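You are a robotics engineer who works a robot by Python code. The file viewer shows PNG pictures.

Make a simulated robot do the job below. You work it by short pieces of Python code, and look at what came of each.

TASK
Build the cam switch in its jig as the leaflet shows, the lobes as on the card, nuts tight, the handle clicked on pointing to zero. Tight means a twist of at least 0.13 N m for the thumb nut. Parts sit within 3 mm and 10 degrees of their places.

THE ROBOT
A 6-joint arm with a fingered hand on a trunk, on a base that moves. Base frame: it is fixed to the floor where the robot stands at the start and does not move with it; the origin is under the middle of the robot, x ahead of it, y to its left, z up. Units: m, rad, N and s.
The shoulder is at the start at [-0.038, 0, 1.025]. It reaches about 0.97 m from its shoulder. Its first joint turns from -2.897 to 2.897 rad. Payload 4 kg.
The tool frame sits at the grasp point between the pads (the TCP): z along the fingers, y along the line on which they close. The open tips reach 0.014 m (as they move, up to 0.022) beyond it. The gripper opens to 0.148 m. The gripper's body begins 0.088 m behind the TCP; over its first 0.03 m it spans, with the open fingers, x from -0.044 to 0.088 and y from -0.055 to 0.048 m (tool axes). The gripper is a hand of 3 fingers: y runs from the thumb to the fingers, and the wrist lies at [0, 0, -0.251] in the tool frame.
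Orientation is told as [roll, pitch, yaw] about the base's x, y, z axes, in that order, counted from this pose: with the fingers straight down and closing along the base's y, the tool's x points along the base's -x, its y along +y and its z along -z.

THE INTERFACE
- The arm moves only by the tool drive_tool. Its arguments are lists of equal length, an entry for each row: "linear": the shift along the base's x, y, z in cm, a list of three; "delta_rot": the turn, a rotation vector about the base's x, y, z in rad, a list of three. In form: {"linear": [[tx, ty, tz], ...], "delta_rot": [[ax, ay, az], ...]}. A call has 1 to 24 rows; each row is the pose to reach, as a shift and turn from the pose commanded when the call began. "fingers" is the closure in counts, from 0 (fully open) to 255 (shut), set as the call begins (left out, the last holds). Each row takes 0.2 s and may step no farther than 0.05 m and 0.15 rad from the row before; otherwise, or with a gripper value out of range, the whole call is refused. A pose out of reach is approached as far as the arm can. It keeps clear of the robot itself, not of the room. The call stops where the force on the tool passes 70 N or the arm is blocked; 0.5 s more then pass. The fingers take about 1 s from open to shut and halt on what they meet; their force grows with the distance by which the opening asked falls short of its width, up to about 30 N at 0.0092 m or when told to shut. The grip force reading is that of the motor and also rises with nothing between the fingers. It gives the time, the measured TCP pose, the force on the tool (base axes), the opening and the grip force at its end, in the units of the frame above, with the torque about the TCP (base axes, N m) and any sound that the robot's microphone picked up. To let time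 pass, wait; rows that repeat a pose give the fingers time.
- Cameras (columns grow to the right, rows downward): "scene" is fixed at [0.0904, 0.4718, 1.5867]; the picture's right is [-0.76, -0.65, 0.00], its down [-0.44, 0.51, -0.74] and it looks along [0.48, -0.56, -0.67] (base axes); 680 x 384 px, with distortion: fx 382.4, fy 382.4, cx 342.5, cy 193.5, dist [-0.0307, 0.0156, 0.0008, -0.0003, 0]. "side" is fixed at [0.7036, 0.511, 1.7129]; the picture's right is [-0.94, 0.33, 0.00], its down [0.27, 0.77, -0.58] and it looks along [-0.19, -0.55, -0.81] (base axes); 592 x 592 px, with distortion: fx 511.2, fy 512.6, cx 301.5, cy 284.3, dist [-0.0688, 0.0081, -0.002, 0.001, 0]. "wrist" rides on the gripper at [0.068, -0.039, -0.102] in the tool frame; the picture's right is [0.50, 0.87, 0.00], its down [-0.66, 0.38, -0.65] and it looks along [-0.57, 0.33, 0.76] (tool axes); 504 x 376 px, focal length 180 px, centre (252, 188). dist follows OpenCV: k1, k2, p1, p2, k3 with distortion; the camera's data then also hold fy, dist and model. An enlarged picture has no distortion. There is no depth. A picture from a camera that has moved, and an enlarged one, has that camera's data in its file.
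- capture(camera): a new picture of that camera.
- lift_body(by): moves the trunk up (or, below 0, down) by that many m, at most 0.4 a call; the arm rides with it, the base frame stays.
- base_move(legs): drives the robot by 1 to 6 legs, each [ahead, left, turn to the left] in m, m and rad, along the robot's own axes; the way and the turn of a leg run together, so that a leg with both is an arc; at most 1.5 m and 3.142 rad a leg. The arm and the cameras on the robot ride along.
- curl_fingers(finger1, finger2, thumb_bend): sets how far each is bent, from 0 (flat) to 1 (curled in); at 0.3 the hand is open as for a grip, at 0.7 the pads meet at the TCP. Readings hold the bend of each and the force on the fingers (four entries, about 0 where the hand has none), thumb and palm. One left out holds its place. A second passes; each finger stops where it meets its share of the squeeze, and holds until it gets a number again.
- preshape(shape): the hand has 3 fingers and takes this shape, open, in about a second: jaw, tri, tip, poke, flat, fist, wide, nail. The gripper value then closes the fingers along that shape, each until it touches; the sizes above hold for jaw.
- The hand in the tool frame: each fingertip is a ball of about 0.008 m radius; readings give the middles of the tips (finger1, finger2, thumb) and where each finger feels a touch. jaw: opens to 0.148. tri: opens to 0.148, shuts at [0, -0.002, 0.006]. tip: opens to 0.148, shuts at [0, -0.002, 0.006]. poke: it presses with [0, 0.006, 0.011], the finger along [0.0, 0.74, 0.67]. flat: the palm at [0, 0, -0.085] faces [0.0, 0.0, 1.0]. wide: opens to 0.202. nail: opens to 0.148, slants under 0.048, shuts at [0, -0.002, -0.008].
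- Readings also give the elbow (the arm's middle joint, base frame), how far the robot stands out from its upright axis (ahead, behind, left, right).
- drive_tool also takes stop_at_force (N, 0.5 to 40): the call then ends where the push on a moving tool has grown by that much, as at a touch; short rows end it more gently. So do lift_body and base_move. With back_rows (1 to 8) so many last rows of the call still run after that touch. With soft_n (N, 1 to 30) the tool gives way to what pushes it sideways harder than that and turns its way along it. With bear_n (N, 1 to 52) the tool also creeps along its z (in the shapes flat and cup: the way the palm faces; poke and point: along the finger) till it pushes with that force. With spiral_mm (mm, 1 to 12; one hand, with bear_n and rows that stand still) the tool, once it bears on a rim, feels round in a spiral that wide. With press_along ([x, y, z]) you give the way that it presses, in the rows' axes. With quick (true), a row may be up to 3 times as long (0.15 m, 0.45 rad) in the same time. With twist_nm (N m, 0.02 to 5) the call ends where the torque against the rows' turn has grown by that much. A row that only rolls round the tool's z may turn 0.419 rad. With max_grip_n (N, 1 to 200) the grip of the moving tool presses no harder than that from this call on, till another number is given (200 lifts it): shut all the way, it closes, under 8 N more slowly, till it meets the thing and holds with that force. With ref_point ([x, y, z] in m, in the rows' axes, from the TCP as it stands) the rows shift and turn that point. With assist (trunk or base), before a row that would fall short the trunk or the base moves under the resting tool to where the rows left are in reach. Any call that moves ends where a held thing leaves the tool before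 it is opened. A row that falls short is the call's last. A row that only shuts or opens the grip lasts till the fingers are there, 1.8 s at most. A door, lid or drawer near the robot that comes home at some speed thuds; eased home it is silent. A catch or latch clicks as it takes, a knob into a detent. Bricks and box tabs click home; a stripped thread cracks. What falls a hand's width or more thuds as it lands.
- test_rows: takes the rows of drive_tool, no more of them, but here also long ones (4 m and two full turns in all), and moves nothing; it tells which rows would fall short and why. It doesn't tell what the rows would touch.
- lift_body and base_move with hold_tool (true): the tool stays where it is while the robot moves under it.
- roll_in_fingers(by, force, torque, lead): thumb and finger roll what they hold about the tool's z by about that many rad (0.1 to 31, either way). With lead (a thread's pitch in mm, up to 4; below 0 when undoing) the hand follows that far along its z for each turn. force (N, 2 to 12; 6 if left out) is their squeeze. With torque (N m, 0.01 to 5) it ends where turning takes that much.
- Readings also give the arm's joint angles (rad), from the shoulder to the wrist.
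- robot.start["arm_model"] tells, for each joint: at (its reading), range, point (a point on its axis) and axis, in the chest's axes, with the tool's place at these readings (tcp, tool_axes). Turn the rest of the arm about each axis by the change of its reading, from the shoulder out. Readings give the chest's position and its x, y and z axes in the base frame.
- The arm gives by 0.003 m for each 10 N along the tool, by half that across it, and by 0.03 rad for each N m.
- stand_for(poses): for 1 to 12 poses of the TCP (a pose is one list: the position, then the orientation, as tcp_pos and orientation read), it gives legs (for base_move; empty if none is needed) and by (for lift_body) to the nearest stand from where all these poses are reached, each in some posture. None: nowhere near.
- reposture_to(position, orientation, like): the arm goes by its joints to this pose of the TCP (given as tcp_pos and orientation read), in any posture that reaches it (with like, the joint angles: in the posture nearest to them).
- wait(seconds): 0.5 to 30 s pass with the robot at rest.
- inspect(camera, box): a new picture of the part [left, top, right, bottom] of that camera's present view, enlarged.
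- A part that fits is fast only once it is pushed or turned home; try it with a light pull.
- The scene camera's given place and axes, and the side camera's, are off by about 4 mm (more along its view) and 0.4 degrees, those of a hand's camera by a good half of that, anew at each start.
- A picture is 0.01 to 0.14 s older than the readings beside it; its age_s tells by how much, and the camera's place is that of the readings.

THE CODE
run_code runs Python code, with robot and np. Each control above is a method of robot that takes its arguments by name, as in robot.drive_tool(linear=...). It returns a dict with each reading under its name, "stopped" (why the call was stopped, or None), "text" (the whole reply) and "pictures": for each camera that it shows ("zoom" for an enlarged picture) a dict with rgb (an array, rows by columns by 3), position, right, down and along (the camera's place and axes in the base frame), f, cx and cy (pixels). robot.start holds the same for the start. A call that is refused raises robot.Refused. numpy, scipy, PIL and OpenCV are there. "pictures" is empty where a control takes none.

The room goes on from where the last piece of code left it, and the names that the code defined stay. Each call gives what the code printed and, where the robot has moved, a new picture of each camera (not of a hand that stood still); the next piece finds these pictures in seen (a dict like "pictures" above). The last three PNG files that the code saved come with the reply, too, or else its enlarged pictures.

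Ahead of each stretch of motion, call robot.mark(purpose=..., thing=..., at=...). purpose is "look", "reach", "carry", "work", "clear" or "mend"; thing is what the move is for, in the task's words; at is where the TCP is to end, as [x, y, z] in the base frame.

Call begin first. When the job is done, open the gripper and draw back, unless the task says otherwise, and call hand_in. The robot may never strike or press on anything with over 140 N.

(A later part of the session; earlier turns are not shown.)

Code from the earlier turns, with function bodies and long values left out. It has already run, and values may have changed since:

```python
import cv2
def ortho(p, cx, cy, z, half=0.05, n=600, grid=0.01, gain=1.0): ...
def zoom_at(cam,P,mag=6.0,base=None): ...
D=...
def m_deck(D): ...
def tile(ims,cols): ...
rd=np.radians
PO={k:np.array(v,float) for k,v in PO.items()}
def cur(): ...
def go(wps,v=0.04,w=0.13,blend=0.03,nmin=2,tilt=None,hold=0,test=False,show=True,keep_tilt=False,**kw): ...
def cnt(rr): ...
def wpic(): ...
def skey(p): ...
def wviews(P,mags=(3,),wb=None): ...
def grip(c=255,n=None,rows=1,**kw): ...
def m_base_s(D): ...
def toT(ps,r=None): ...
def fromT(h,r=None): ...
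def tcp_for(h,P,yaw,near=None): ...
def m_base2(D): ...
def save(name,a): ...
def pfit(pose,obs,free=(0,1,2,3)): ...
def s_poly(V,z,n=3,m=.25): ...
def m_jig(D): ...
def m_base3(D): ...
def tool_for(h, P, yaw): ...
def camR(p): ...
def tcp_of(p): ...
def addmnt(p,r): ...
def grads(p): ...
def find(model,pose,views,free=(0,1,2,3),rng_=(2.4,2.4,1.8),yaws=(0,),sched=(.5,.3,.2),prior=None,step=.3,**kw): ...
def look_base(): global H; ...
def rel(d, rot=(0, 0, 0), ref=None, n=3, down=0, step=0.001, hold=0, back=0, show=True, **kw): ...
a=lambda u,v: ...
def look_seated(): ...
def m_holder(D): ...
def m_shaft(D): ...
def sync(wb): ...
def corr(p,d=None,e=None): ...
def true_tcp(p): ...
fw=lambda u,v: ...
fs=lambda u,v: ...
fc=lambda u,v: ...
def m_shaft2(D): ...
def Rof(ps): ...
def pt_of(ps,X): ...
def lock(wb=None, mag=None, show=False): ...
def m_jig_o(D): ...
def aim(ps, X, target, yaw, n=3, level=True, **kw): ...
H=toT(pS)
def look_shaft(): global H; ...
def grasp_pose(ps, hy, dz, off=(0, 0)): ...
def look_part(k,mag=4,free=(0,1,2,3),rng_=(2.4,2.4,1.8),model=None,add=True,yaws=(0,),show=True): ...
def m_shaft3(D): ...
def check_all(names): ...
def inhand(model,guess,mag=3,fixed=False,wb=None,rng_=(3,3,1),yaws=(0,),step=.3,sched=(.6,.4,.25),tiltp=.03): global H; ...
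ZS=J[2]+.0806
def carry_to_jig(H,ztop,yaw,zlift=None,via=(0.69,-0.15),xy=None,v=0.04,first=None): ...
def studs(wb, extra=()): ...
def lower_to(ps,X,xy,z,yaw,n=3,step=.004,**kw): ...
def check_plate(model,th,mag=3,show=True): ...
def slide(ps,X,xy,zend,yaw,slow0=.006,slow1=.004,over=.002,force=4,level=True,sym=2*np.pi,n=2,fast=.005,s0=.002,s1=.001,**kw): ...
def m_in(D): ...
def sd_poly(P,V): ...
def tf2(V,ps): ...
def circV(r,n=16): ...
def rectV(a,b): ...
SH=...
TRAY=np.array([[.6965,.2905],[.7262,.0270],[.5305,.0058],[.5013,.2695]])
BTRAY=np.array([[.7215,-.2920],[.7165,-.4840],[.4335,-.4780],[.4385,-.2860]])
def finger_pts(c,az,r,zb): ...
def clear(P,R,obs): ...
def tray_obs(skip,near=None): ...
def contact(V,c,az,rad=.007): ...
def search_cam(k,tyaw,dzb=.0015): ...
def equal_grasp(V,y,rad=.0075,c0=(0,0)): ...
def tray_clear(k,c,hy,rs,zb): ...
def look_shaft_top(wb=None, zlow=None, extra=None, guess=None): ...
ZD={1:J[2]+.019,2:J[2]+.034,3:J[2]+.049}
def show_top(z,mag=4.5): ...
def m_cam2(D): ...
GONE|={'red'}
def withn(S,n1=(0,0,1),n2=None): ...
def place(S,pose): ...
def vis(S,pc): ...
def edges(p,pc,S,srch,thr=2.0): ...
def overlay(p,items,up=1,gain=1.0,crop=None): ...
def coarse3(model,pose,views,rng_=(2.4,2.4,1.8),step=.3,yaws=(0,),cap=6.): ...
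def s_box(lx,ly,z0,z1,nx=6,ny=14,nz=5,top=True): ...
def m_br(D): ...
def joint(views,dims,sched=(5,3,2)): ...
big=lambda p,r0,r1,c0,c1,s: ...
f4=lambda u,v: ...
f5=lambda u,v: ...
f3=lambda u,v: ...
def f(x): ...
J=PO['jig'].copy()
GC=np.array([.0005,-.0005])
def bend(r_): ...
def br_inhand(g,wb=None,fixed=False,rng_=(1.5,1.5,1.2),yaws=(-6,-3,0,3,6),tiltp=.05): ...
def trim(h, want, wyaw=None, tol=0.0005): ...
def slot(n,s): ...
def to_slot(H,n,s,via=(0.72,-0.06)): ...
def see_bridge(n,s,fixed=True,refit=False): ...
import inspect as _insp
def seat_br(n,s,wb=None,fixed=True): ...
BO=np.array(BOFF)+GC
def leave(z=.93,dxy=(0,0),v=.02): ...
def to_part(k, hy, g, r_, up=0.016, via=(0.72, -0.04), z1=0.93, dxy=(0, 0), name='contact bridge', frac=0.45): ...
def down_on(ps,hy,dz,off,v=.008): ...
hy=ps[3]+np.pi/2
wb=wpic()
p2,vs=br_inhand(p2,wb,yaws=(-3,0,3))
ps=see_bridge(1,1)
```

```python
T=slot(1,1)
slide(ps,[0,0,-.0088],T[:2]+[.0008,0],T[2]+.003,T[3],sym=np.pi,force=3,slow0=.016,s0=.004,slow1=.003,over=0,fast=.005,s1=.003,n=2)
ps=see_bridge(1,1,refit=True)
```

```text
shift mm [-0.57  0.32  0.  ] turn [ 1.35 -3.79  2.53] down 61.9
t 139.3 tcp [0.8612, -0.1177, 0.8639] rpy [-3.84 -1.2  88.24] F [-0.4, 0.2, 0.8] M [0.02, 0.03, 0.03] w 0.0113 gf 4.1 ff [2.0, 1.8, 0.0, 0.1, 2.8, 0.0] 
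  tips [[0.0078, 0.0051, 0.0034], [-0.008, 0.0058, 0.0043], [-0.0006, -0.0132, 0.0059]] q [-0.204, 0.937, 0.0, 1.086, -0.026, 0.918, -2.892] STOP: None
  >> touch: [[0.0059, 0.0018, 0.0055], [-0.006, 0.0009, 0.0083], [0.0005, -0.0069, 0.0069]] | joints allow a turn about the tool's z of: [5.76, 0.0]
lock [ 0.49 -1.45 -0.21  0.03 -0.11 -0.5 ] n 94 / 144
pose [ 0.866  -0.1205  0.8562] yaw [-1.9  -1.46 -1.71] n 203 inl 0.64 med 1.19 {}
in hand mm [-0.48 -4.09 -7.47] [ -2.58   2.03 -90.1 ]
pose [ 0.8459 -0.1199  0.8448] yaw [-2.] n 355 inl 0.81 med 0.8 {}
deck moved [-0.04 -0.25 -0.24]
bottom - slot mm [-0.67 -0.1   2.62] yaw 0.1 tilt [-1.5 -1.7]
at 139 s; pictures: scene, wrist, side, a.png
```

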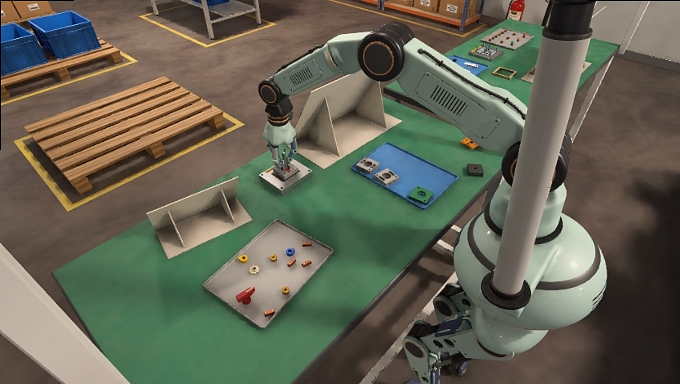

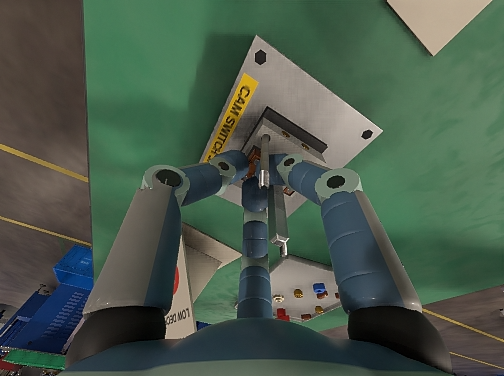

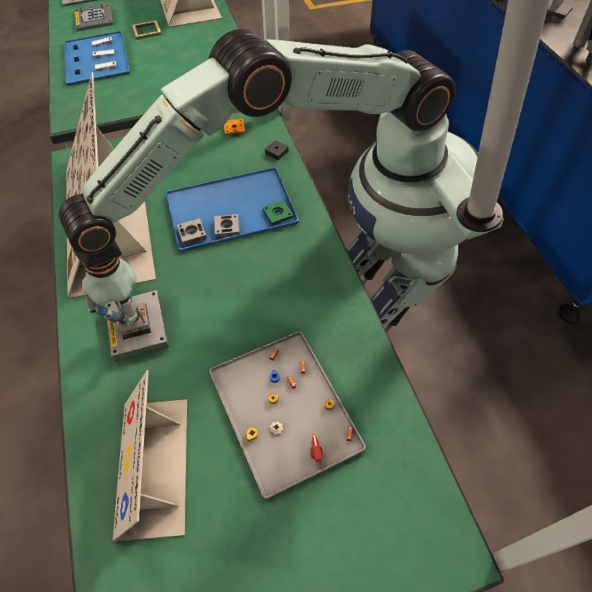

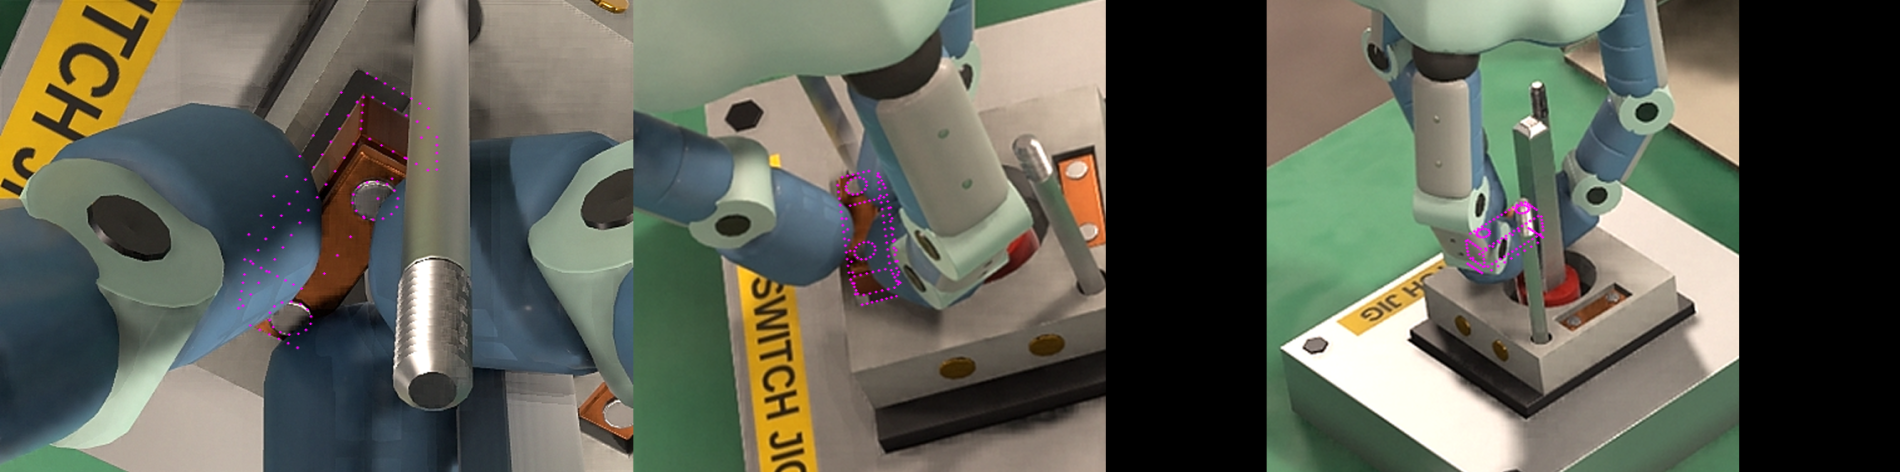

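```python
T=slot(1,1)
slide(ps,[0,0,-.0088],T[:2],T[2]-.0025,ps[3],sym=np.pi,force=2.0,slow0=0,slow1=.006,over=0.0005,s1=.001,n=1,level=False)
ps=see_bridge(1,1,refit=True)
```

```text
shift mm [0.67 0.07 0.  ] turn [0. 0. 0.] down 5.1
t 141.0 tcp [0.8621, -0.1168, 0.8588] rpy [-3.9  -1.2  88.24] F [0.1, -0.2, 0.9] M [0.02, 0.0, 0.0] w 0.0113 gf 4.2 ff [3.1, 1.7, 0.0, 0.1, 3.0, 0.0] 
  tips [[0.0078, 0.0051, 0.0034], [-0.008, 0.0058, 0.0043], [-0.0006, -0.0132, 0.0059]] q [-0.204, 0.949, 0.0, 1.079, -0.028, 0.913, -2.89] STOP: None
  >> touch: [[0.0061, 0.0022, 0.0091], [-0.0069, 0.0011, 0.0071], [-0.0006, -0.0073, 0.0072]] | joints allow a turn about the tool's z of: [5.76, 0.0]
lock [ 0.86 -0.77  0.06 -0.12  0.03 -0.71] n 92 / 144
pose [ 0.8666 -0.1194  0.8506] yaw [-2.03 -0.99 -1.38] n 198 inl 0.68 med 1.33 {}
in hand mm [-0.04 -3.82 -8.21] [ -2.19   2.46 -90.21]
pose [ 0.846  -0.1199  0.8448] yaw [-1.91] n 347 inl 0.86 med 0.75 {}
deck moved [0.04 0.03 0.06]
bottom - slot mm [-0.12  0.99 -2.99] yaw -0.12 tilt [-1.  -1.4]
at 141 s; pictures: scene, wrist, side, a.png
```

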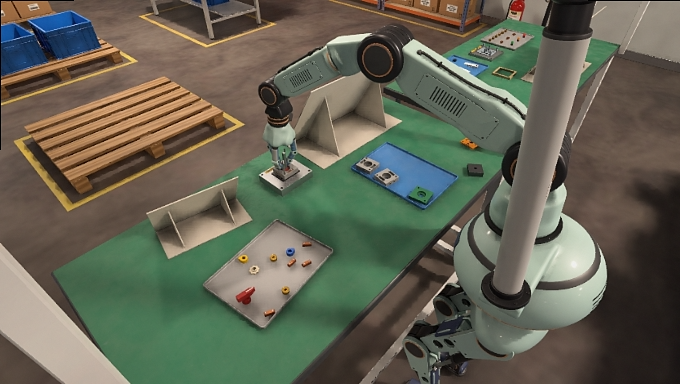

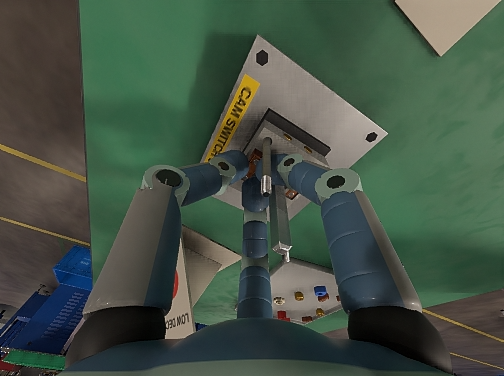

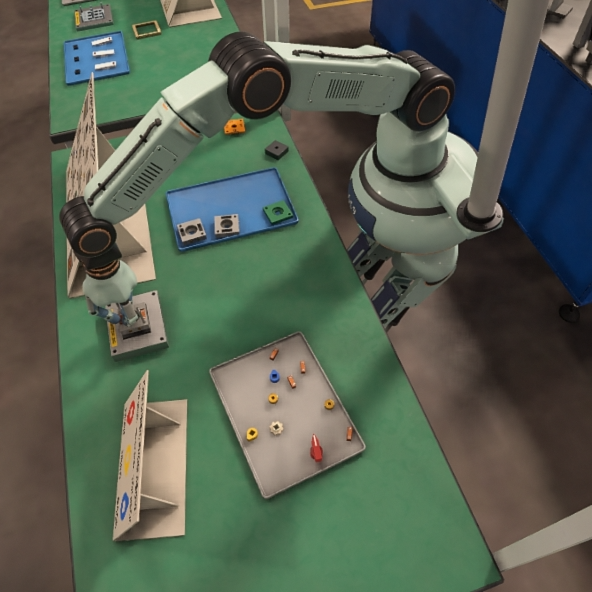

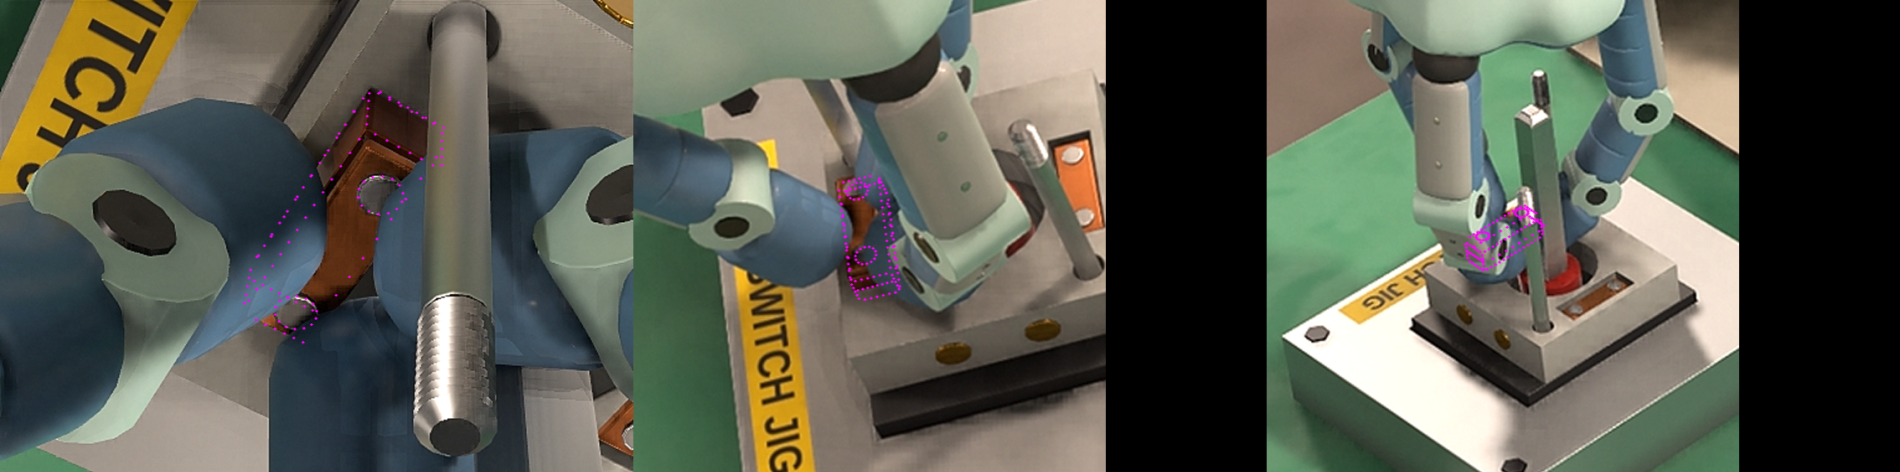

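```python
robot.mark(purpose='clear',thing='contact bridge in the front slot',at=[0.863,-0.117,0.93])
grip(cnt(0.0175))
wb,pj=lock()
save('a.png',tile(seat_br(1,1,wb),2))
```

```text
t 142.1 tcp [0.8628, -0.1167, 0.8599] rpy [-3.84 -1.38 88.35] F [0.2, 0.4, 5.6] M [-0.02, 0.07, 0.0] w 0.0215 gf 0.1 ff [2.7, 2.3, 0.0, 0.1, 0.0, 0.0] 
  tips [[0.0148, 0.0079, 0.0049], [-0.0152, 0.0081, 0.005], [-0.0002, -0.0185, 0.0059]] q [-0.204, 0.948, 0.0, 1.077, -0.026, 0.916, -2.892] STOP: None
  >> mean force: [0.31, 0.06, 2.59] | touch: [[0.0121, 0.008, 0.0143], [-0.0121, 0.0116, 0.0139], -] | joints allow a turn about the tool's z of: [5.76, 0.0]
lock [ 0.15 -0.68  0.48  0.01 -0.04 -3.01] n 88 / 144
bridge - seat mm [-0.02  0.22  0.79] yaw -0.3
at 142 s; pictures: scene, wrist, side, a.png
```

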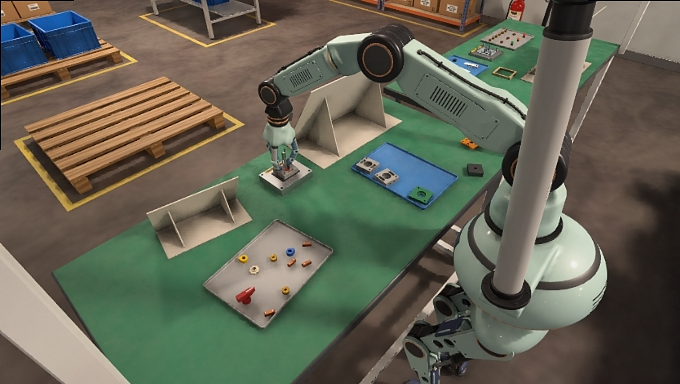

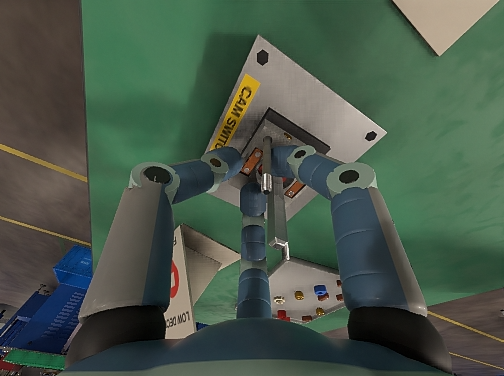

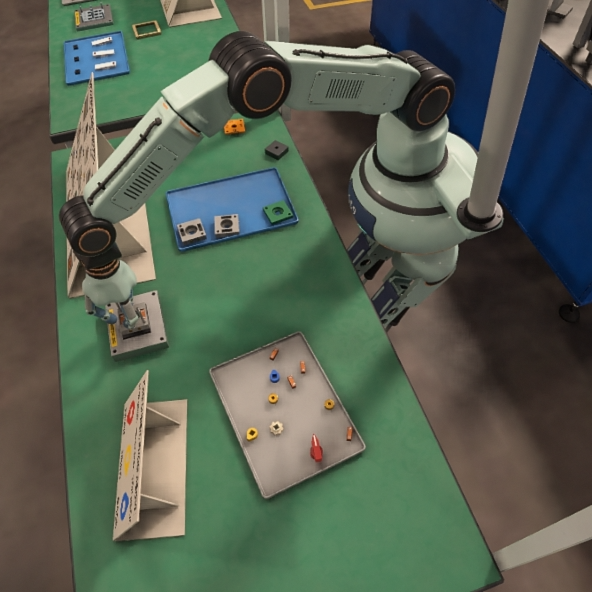

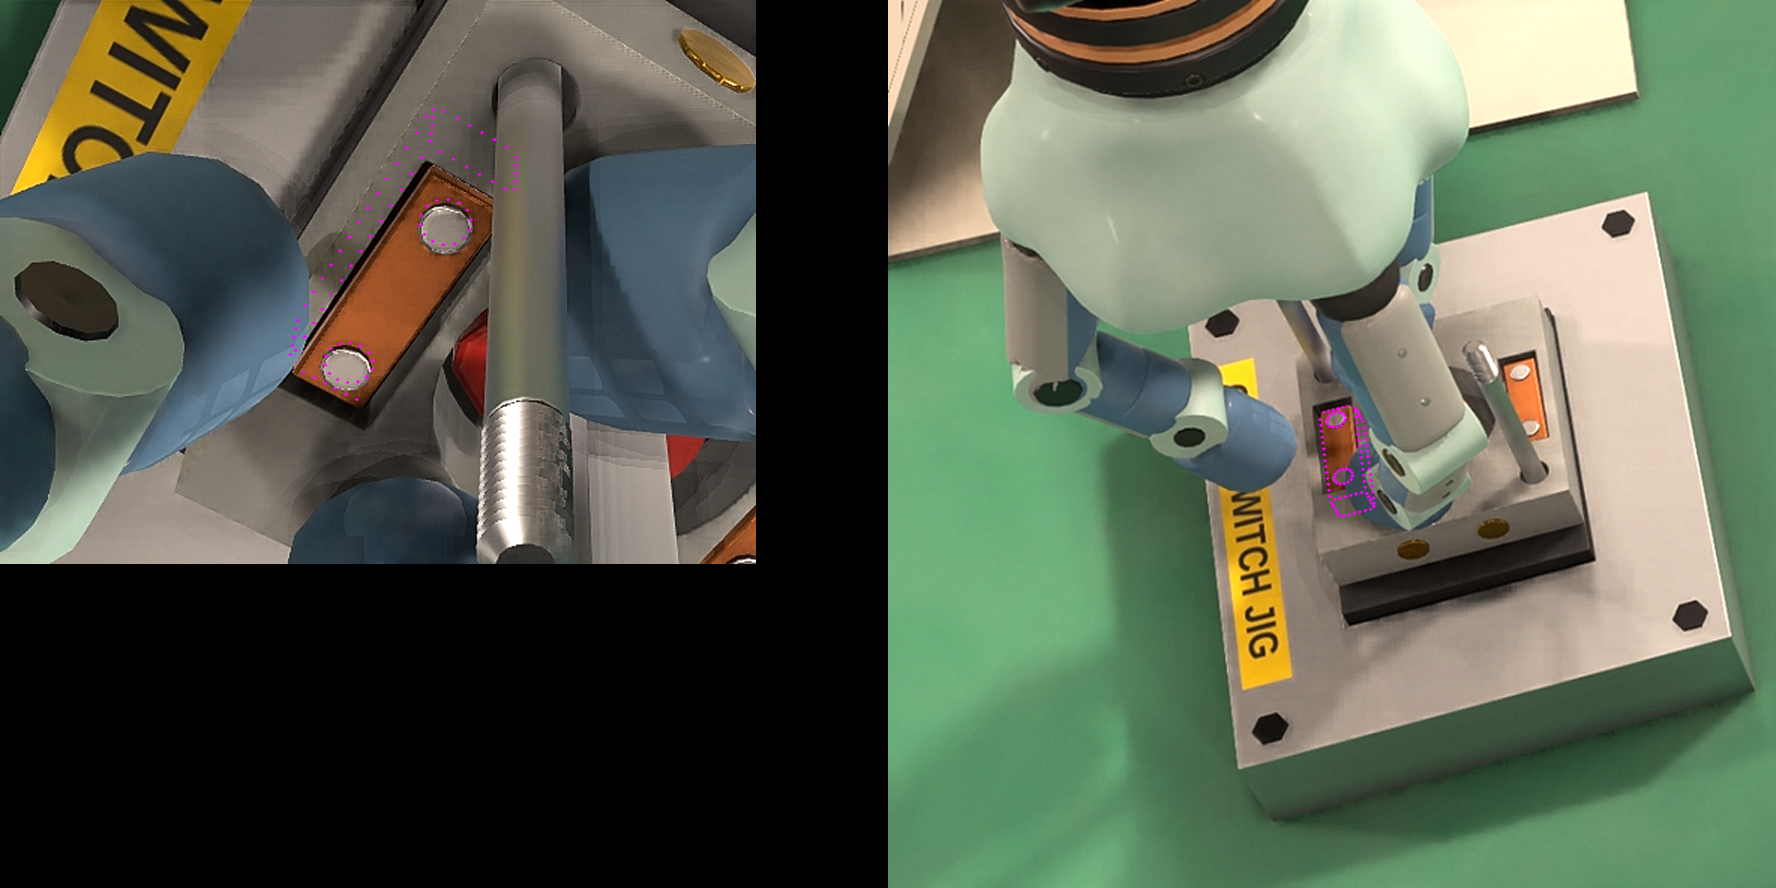

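```python
GONE.add('br5')
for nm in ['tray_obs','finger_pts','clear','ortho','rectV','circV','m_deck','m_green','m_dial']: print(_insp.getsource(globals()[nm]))
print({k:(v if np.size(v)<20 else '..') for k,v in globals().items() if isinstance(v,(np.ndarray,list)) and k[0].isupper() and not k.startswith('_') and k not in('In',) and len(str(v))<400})
print({k:np.round(v,4) for k,v in PO.items()})
```

```text
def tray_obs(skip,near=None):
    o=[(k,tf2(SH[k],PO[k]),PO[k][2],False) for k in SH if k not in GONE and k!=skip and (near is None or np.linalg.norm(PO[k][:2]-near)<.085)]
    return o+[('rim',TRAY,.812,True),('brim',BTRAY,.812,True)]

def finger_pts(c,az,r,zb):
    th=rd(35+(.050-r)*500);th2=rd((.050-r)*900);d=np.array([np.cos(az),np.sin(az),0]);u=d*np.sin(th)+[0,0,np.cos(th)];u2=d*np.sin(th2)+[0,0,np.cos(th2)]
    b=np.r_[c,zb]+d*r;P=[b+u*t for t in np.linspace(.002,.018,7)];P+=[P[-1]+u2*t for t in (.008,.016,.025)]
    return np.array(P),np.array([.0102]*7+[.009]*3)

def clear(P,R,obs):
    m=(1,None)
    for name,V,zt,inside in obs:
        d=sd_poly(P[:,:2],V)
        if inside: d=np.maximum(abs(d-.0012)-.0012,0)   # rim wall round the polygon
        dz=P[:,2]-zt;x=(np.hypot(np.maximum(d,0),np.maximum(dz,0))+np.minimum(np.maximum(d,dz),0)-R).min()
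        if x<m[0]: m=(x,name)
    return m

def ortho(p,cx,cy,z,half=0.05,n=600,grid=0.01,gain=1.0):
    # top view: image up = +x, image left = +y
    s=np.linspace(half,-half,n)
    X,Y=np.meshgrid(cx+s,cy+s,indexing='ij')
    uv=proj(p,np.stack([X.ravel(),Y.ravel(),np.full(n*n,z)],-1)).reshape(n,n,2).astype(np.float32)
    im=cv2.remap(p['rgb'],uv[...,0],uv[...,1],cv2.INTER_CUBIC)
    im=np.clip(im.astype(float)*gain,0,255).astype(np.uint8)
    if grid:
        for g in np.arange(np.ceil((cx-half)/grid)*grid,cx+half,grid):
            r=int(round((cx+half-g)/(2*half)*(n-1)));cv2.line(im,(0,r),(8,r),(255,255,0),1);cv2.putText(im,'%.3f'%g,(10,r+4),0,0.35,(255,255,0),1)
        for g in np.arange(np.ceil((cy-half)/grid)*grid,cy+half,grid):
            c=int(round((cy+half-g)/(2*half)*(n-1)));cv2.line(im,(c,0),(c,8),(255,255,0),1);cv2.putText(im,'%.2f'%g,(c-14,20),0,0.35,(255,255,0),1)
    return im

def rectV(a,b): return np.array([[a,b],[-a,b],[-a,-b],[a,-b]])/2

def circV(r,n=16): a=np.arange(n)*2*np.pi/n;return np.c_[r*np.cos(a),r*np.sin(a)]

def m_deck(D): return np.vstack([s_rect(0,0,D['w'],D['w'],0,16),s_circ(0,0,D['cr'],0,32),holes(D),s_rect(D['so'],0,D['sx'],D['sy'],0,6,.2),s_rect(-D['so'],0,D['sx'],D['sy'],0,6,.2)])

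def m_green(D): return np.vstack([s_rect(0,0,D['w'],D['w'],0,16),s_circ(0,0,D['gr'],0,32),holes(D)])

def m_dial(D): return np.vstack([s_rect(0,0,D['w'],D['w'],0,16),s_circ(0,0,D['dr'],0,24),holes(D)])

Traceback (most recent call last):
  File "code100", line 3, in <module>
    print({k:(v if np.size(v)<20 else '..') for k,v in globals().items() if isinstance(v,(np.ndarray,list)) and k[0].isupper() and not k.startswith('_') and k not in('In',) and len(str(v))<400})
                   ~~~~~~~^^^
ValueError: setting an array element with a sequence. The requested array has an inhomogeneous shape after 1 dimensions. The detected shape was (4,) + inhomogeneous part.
at 142 s; pictures: none, as the robot has not moved
```

```python
print(BTRAY,TRAY,SH.keys())
print({k:np.round(v,4).tolist() for k,v in PO.items()})
v=zoom_at('side',[0.58,-0.36,.812],3.2)
im=ortho(v,0.585,-0.36,.812,half=.15,n=1100,grid=.02,gain=1.3)
def toim(P,cx,cy,half,n): return np.c_[(cy+half-P[:,1])/(2*half)*(n-1),(cx+half-P[:,0])/(2*half)*(n-1)].round().astype(np.int32)
cv2.polylines(im,[toim(BTRAY,.585,-.36,.15,1100)],True,(255,0,255),1)
for k in('deckA','deckB','green'): cv2.polylines(im,[toim(tf2(SH[k],PO[k]),.585,-.36,.15,1100)],True,(255,0,0),1)
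save('a.png',im)
```

```text
[[ 0.7215 -0.292 ]
 [ 0.7165 -0.484 ]
 [ 0.4335 -0.478 ]
 [ 0.4385 -0.286 ]] [[0.6965 0.2905]
 [0.7262 0.027 ]
 [0.5305 0.0058]
 [0.5013 0.2695]] dict_keys(['red', 'yellow', 'blue', 'star', 'nut1', 'nut2', 'handle', 'deckA', 'deckB', 'green', 'br1', 'br2', 'br3', 'br4', 'br5', 'br6'])
{'jig': [0.8463, -0.1191, 0.8257, -0.0272], 'base': [0.6369, -0.4182, 0.8139, -0.008], 'deckA': [0.6834, -0.3328, 0.819, 0.0383], 'deckB': [0.6006, -0.323, 0.819, 1.3618], 'deckC': [0.626, -0.442, 0.8191, 0.9183], 'green': [0.473, -0.3262, 0.814, 0.1079], 'dial': [0.4879, -0.6825, 0.8122, -1.7441], 'red': [0.66, 0.2321, 0.8147, 1.7913], 'yellow': [0.6839, 0.1781, 0.815, 0.6767], 'blue': [0.6119, 0.0851, 0.815, -1.8072], 'star': [0.6393, 0.1814, 0.8133, 0.2695], 'nut1': [0.6281, 0.1269, 0.8163, -0.0006], 'nut2': [0.5332, 0.1729, 0.8163, 0.0007], 'br1': [0.5975, 0.0369, 0.8138, -0.7691], 'br2': [0.5538, 0.0822, 0.8138, -0.2574], 'br3': [0.5839, 0.1053, 0.8138, 0.0515], 'br4': [0.5518, 0.1183, 0.8138, -0.4623], 'br5': [0.5847, 0.1787, 0.8138, 0.4107], 'br6': [0.5187, 0.2362, 0.8138, -0.4753], 'holder': [0.4054, -0.5474, 0.8166, 0.6], 'handle': [0.587, 0.2445, 0.836, -1.7104]}
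at 142 s; pictures: a.png
```

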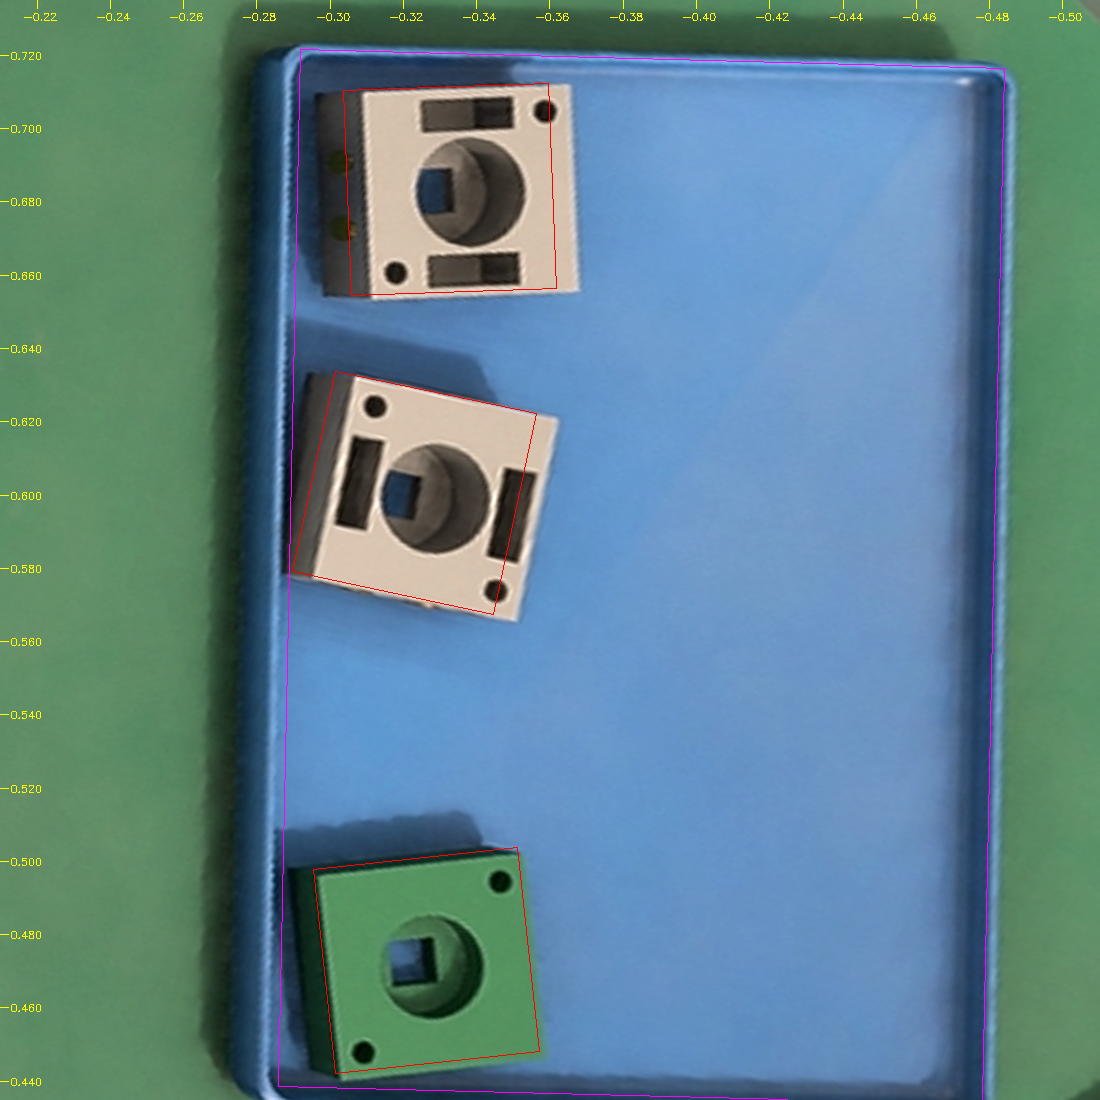

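```python
hy=PO['deckB'][3]-np.pi/2
for s in (.008,.010,.012,.014,.016):
    for r_ in (.045,.046):
        for dz in (.002,.003):
            g=grasp_pose(PO['deckB'],hy,dz,(0,s))
            own=[round(clear(*finger_pts(g[:2],a,r_,g[2]-.006),[('d',tf2(SH['deckB'],PO['deckB']),.819,False)])[0]*1e3,1) for a in (hy+rd(150),hy+rd(30),hy-rd(90))]
            print(s,r_,dz,[(float(a),b) for a,b in tray_clear('deckB',g[:2],hy,[r_]*3,g[2]-.006)],np.array(own))
```

```text
0.008 0.045 0.002 [(2.9, 'brim'), (-0.9, 'deckA'), (58.4, 'deckA')] [ 1.8  1.8 16. ]
0.008 0.045 0.003 [(2.4, 'brim'), (-1.5, 'deckA'), (58.4, 'deckA')] [ 1.8  1.8 16. ]
0.008 0.046 0.002 [(2.3, 'brim'), (-1.5, 'deckA'), (58.8, 'deckA')] [ 2.7  2.7 17. ]
0.008 0.046 0.003 [(1.8, 'brim'), (-2.2, 'deckA'), (58.8, 'deckA')] [ 2.7  2.7 17. ]
0.01 0.045 0.002 [(4.6, 'brim'), (-0.5, 'deckA'), (59.2, 'deckA')] [ 1.8  1.8 18. ]
0.01 0.045 0.003 [(4.2, 'brim'), (-1.1, 'deckA'), (59.2, 'deckA')] [ 1.8  1.8 18. ]
0.01 0.046 0.002 [(4.0, 'brim'), (-1.2, 'deckA'), (59.7, 'deckA')] [ 2.7  2.7 19. ]
0.01 0.046 0.003 [(3.6, 'brim'), (-1.8, 'deckA'), (59.7, 'deckA')] [ 2.7  2.7 19. ]
0.012 0.045 0.002 [(6.4, 'brim'), (-0.1, 'deckA'), (60.1, 'deckA')] [ 1.8  1.8 20. ]
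0.012 0.045 0.003 [(5.9, 'brim'), (-0.7, 'deckA'), (60.1, 'deckA')] [ 1.8  1.8 20. ]
0.012 0.046 0.002 [(5.8, 'brim'), (-0.8, 'deckA'), (60.6, 'deckA')] [ 2.7  2.7 21. ]
0.012 0.046 0.003 [(5.4, 'brim'), (-1.4, 'deckA'), (60.6, 'deckA')] [ 2.7  2.7 21. ]
0.014 0.045 0.002 [(8.1, 'brim'), (0.3, 'deckA'), (61.0, 'deckA')] [ 1.8  1.8 22. ]
0.014 0.045 0.003 [(7.7, 'brim'), (-0.3, 'deckA'), (61.0, 'deckA')] [ 1.8  1.8 22. ]
0.014 0.046 0.002 [(7.6, 'brim'), (-0.4, 'deckA'), (61.5, 'deckA')] [ 2.7  2.7 23. ]
0.014 0.046 0.003 [(7.1, 'brim'), (-1.0, 'deckA'), (61.5, 'deckA')] [ 2.7  2.7 23. ]
0.016 0.045 0.002 [(9.9, 'brim'), (0.7, 'deckA'), (62.0, 'deckA')] [ 1.8  1.8 24. ]
0.016 0.045 0.003 [(9.5, 'brim'), (0.1, 'deckA'), (62.0, 'deckA')] [ 1.8  1.8 24. ]
0.016 0.046 0.002 [(9.3, 'brim'), (-0.0, 'deckA'), (62.5, 'deckA')] [ 2.7  2.7 25. ]
0.016 0.046 0.003 [(8.9, 'brim'), (-0.6, 'deckA'), (62.5, 'deckA')] [ 2.7  2.7 25. ]
at 142 s; pictures: none, as the robot has not moved
```

```python
offB=np.array([.0007,.012])+GC
hy=PO['deckB'][3]-np.pi/2;g=grasp_pose(PO['deckB'],hy,.0025,offB)
to_part('deckB',hy,g,.0452,up=.018,via=(0.69,-0.10),dxy=(.0005,0),name='second deck',frac=.5)
ps,v=look_part('deckB',2.2)
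```

```text
t 147.1 tcp [0.5994, -0.3333, 0.8398] rpy [  0.29  -0.23 -12.09] F [-1.3, -0.5, -0.4] M [-0.01, 0.03, 0.02] w 0.0736 gf 0.1 ff [0.0, 0.1, 0.0, 0.0, 0.0, 0.0] 
  tips [[0.0389, 0.0228, 0.0059], [-0.0384, 0.0233, 0.0057], [-0.0003, -0.045, 0.0063]] q [0.197, 0.503, 0.0, 2.169, 0.093, 0.335, -1.639] STOP: None
  >> joints allow a turn about the tool's z of: [4.538, -1.396]
pose [ 0.6008 -0.3231  0.8195] yaw [78.03] n 171 inl 0.99 med 0.26 {}
deckB seen - stored mm [ 0.2  -0.05  0.48] tcp(pic) [ 0.5988 -0.3333  0.8405]
at 147 s; pictures: scene, wrist, side, a.png
```

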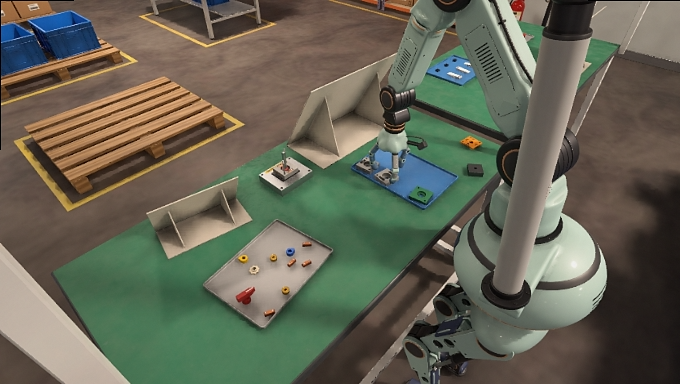

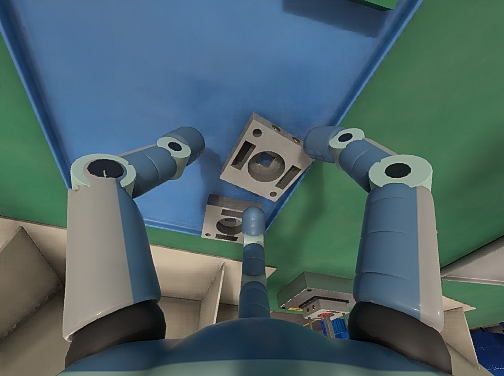

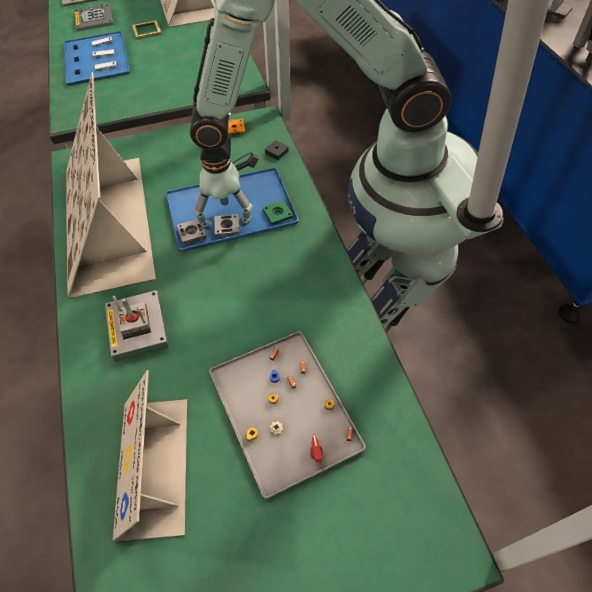

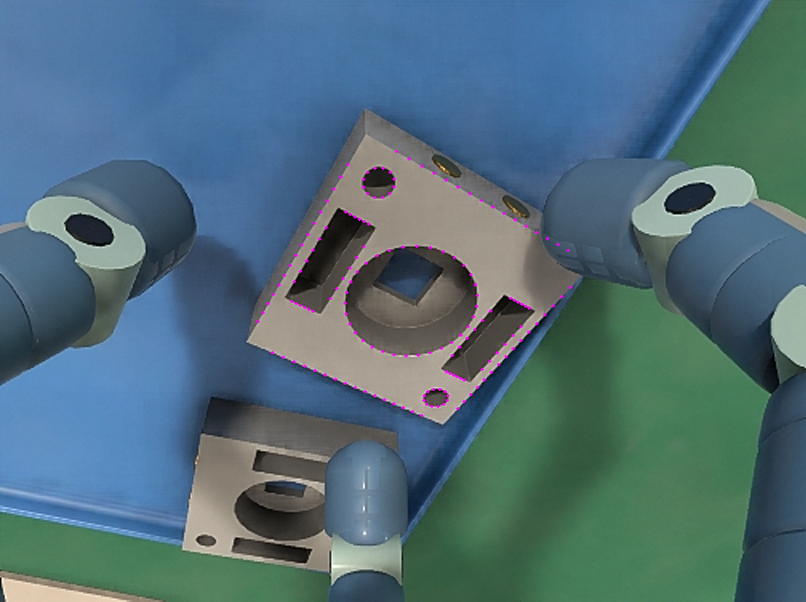

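```python
hy=ps[3]-np.pi/2
down_on(ps,hy,.0025,offB)
wb=wpic();sync(wb)
p2,vs=inhand(m_deck,ps,2.0,wb=wb,rng_=(2.1,2.1,1.8))
save('a.png',overlay(vs[0],[place(m_deck(D),p2)],1.6,1.3));print(offB)
```

```text
t 148.5 tcp [0.5969, -0.3349, 0.8238] rpy [  0.11   0.   -11.69] F [0.1, 0.0, -0.3] M [0.0, 0.02, 0.02] w 0.0736 gf 0.0 ff [0.0, 0.1, 0.0, 0.0, 0.0, 0.1] 
  tips [[0.0389, 0.0228, 0.0059], [-0.0384, 0.0233, 0.0057], [-0.0003, -0.045, 0.0063]] q [0.199, 0.546, 0.0, 2.166, 0.087, 0.3, -1.642] STOP: None
  >> joints allow a turn about the tool's z of: [4.538, -1.396]
pose [ 0.6012 -0.3234  0.8189] yaw [78.13  0.23 -0.14] n 174 inl 1.0 med 0.26 {}
in hand mm [ 1.67 12.63 -4.74] [-0.13 -0.16 89.83]
[0.0012 0.0115]
at 149 s; pictures: scene, wrist, side, a.png
```

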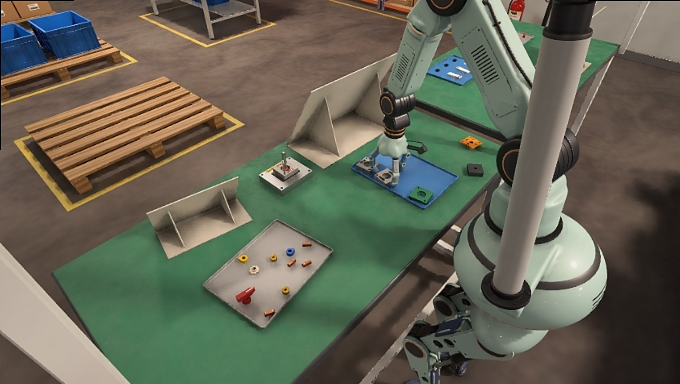

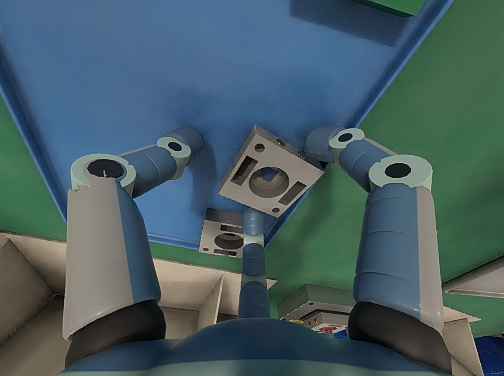

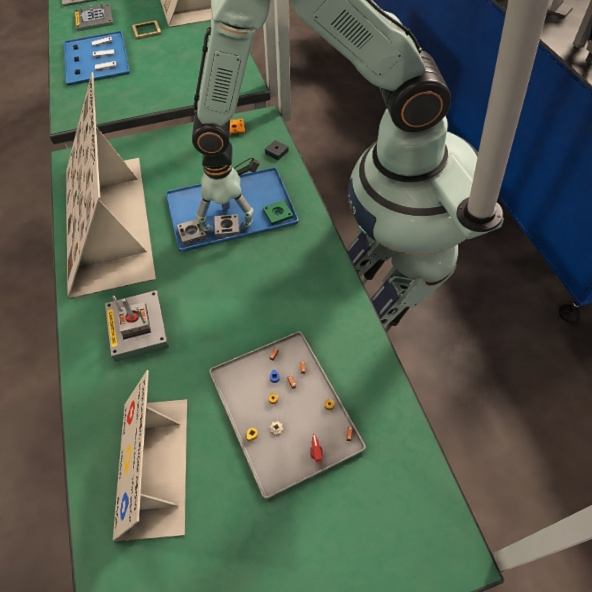

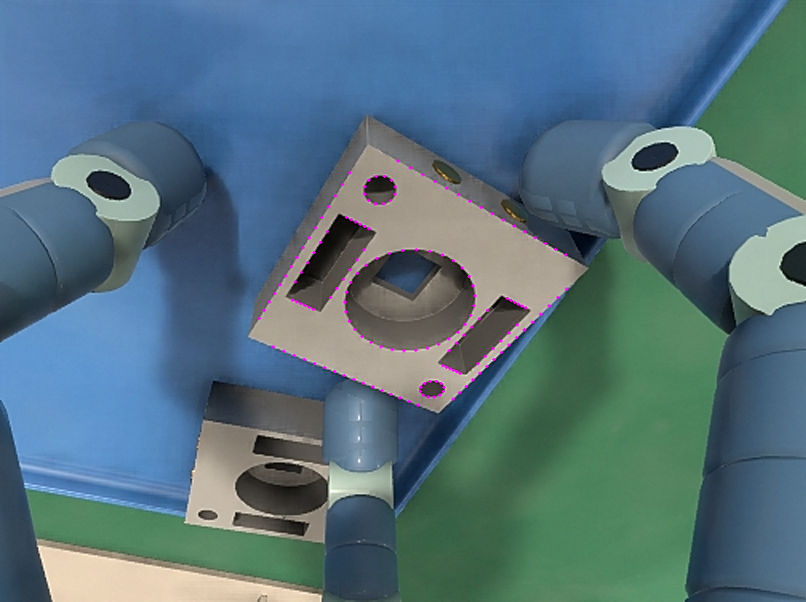

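```python
rel([0,0,-.0016],n=1,show=False)
grip(255,12)
wb=wpic();sync(wb)
p2,vs=inhand(m_deck,p2,2.0,wb=wb,rng_=(3,3,1.8),yaws=(-2,0,2))
save('a.png',overlay(vs[0],[place(m_deck(D),p2)],1.6,1.3))
```

```text
t 151.5 tcp [0.5972, -0.3355, 0.8205] rpy [  0.11   0.   -11.69] F [-0.3, 0.7, 0.0] M [-0.01, 0.02, 0.02] w 0.0449 gf 11.4 ff [9.8, 9.1, 0.0, 0.1, 8.8, 0.1] 
  tips [[0.0338, 0.0193, 0.0044], [-0.033, 0.0181, 0.0047], [-0.0005, -0.0196, 0.0058]] q [0.197, 0.552, 0.0, 2.164, 0.087, 0.295, -1.642] STOP: None
  >> mean force: [-0.04, -0.03, 0.08] | touch: [[0.0289, 0.0185, 0.0046], [-0.0264, 0.0168, 0.0048], [0.0005, -0.0138, 0.005]] | joints allow a turn about the tool's z of: [4.538, -1.396]
pose [ 0.5997 -0.3227  0.8202] yaw [77.37 -1.2   0.32] n 169 inl 0.98 med 0.29 {}
in hand mm [-0.04 13.62 -1.71] [3.000e-02 1.200e+00 8.909e+01]
at 152 s; pictures: scene, wrist, side, a.png
```

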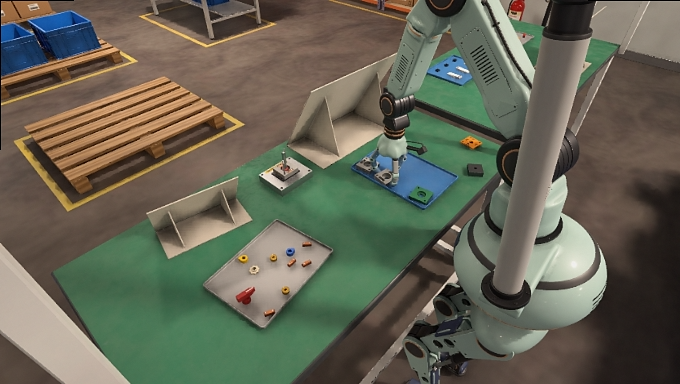

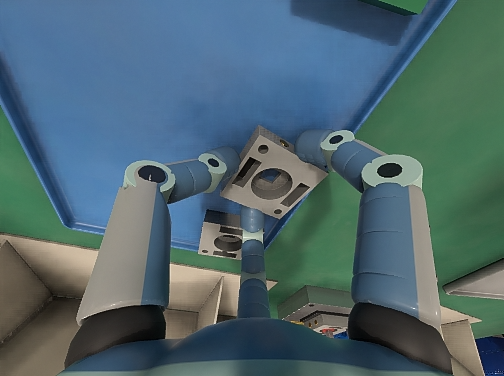

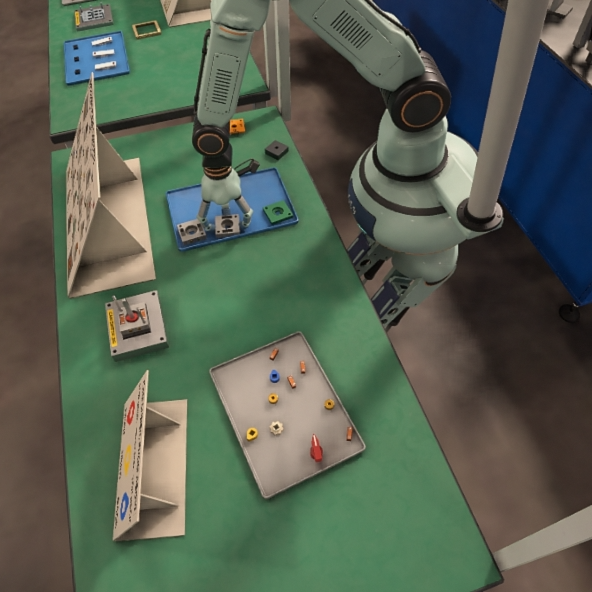

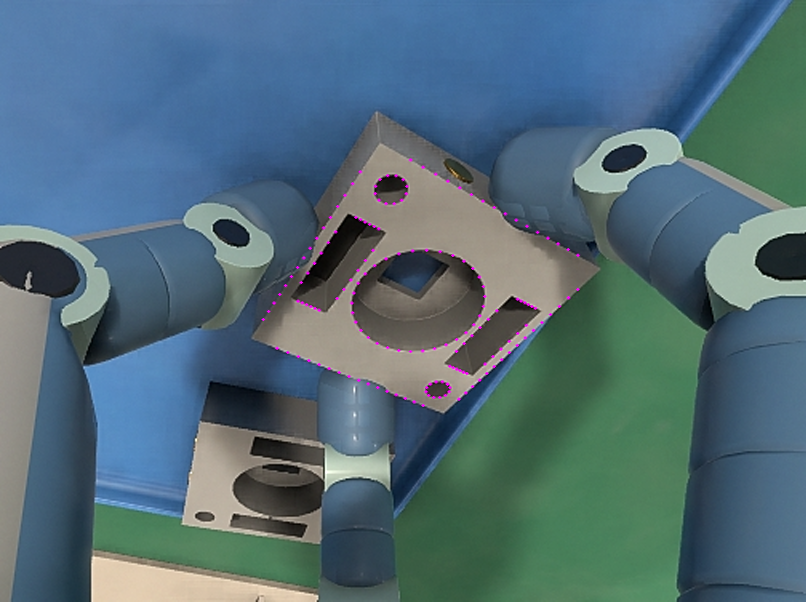

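```python
GONE.add('deckB')
tg=tcp_for(H,[J[0],J[1],ZD[2]],J[3]);robot.mark(purpose='carry',thing='second deck onto the stack',at=[float(x) for x in tg[:3]])
carry_to_jig(H,ZS+.015+.005,J[3],via=(0.68,-0.14))
ps=check_plate(m_deck,.015,mag=2.2)
pS,ims=look_shaft_top(None,ZD[1]);save('b.png',tile(ims,2))
```

```text
t 154.9 tcp [0.8312, -0.1188, 0.9283] rpy [-1.700e-01  6.000e-02 -9.076e+01] F [-0.3, 0.6, -0.3] M [0.01, -0.01, -0.01] w 0.0447 gf 11.8 ff [11.7, 11.6, 0.0, 0.1, 6.5, 0.0] 
  tips [[0.0339, 0.0204, 0.0043], [-0.0324, 0.0188, 0.0044], [0.0004, -0.0177, 0.0037]] q [-0.216, 0.813, 0.0, 1.138, -0.03, 1.065, 0.244] STOP: None
  >> touch: [[0.0289, 0.0198, 0.0041], [-0.0277, 0.0196, 0.0046], [0.0005, -0.0128, 0.005]] | joints allow a turn about the tool's z of: [2.618, -3.142]
lock [ 0.1   0.4   0.53 -0.06  0.14 -0.31] n 100 / 144
pose [ 0.848  -0.1188  0.9264] yaw [-1.8   0.25  2.05] n 437 inl 0.85 med 0.46 {}
in hand mm [-0.07 14.5  -1.45] [6.000e-02 1.900e+00 8.891e+01]
bottom-studs mm [ 1.47  0.68 13.7 ] yaw -0.23 top-jig 100.69
shaft top - jig mm [ 0.52 -0.53] yaw 0.11
at 155 s; pictures: scene, wrist, side, a.png, b.png
```

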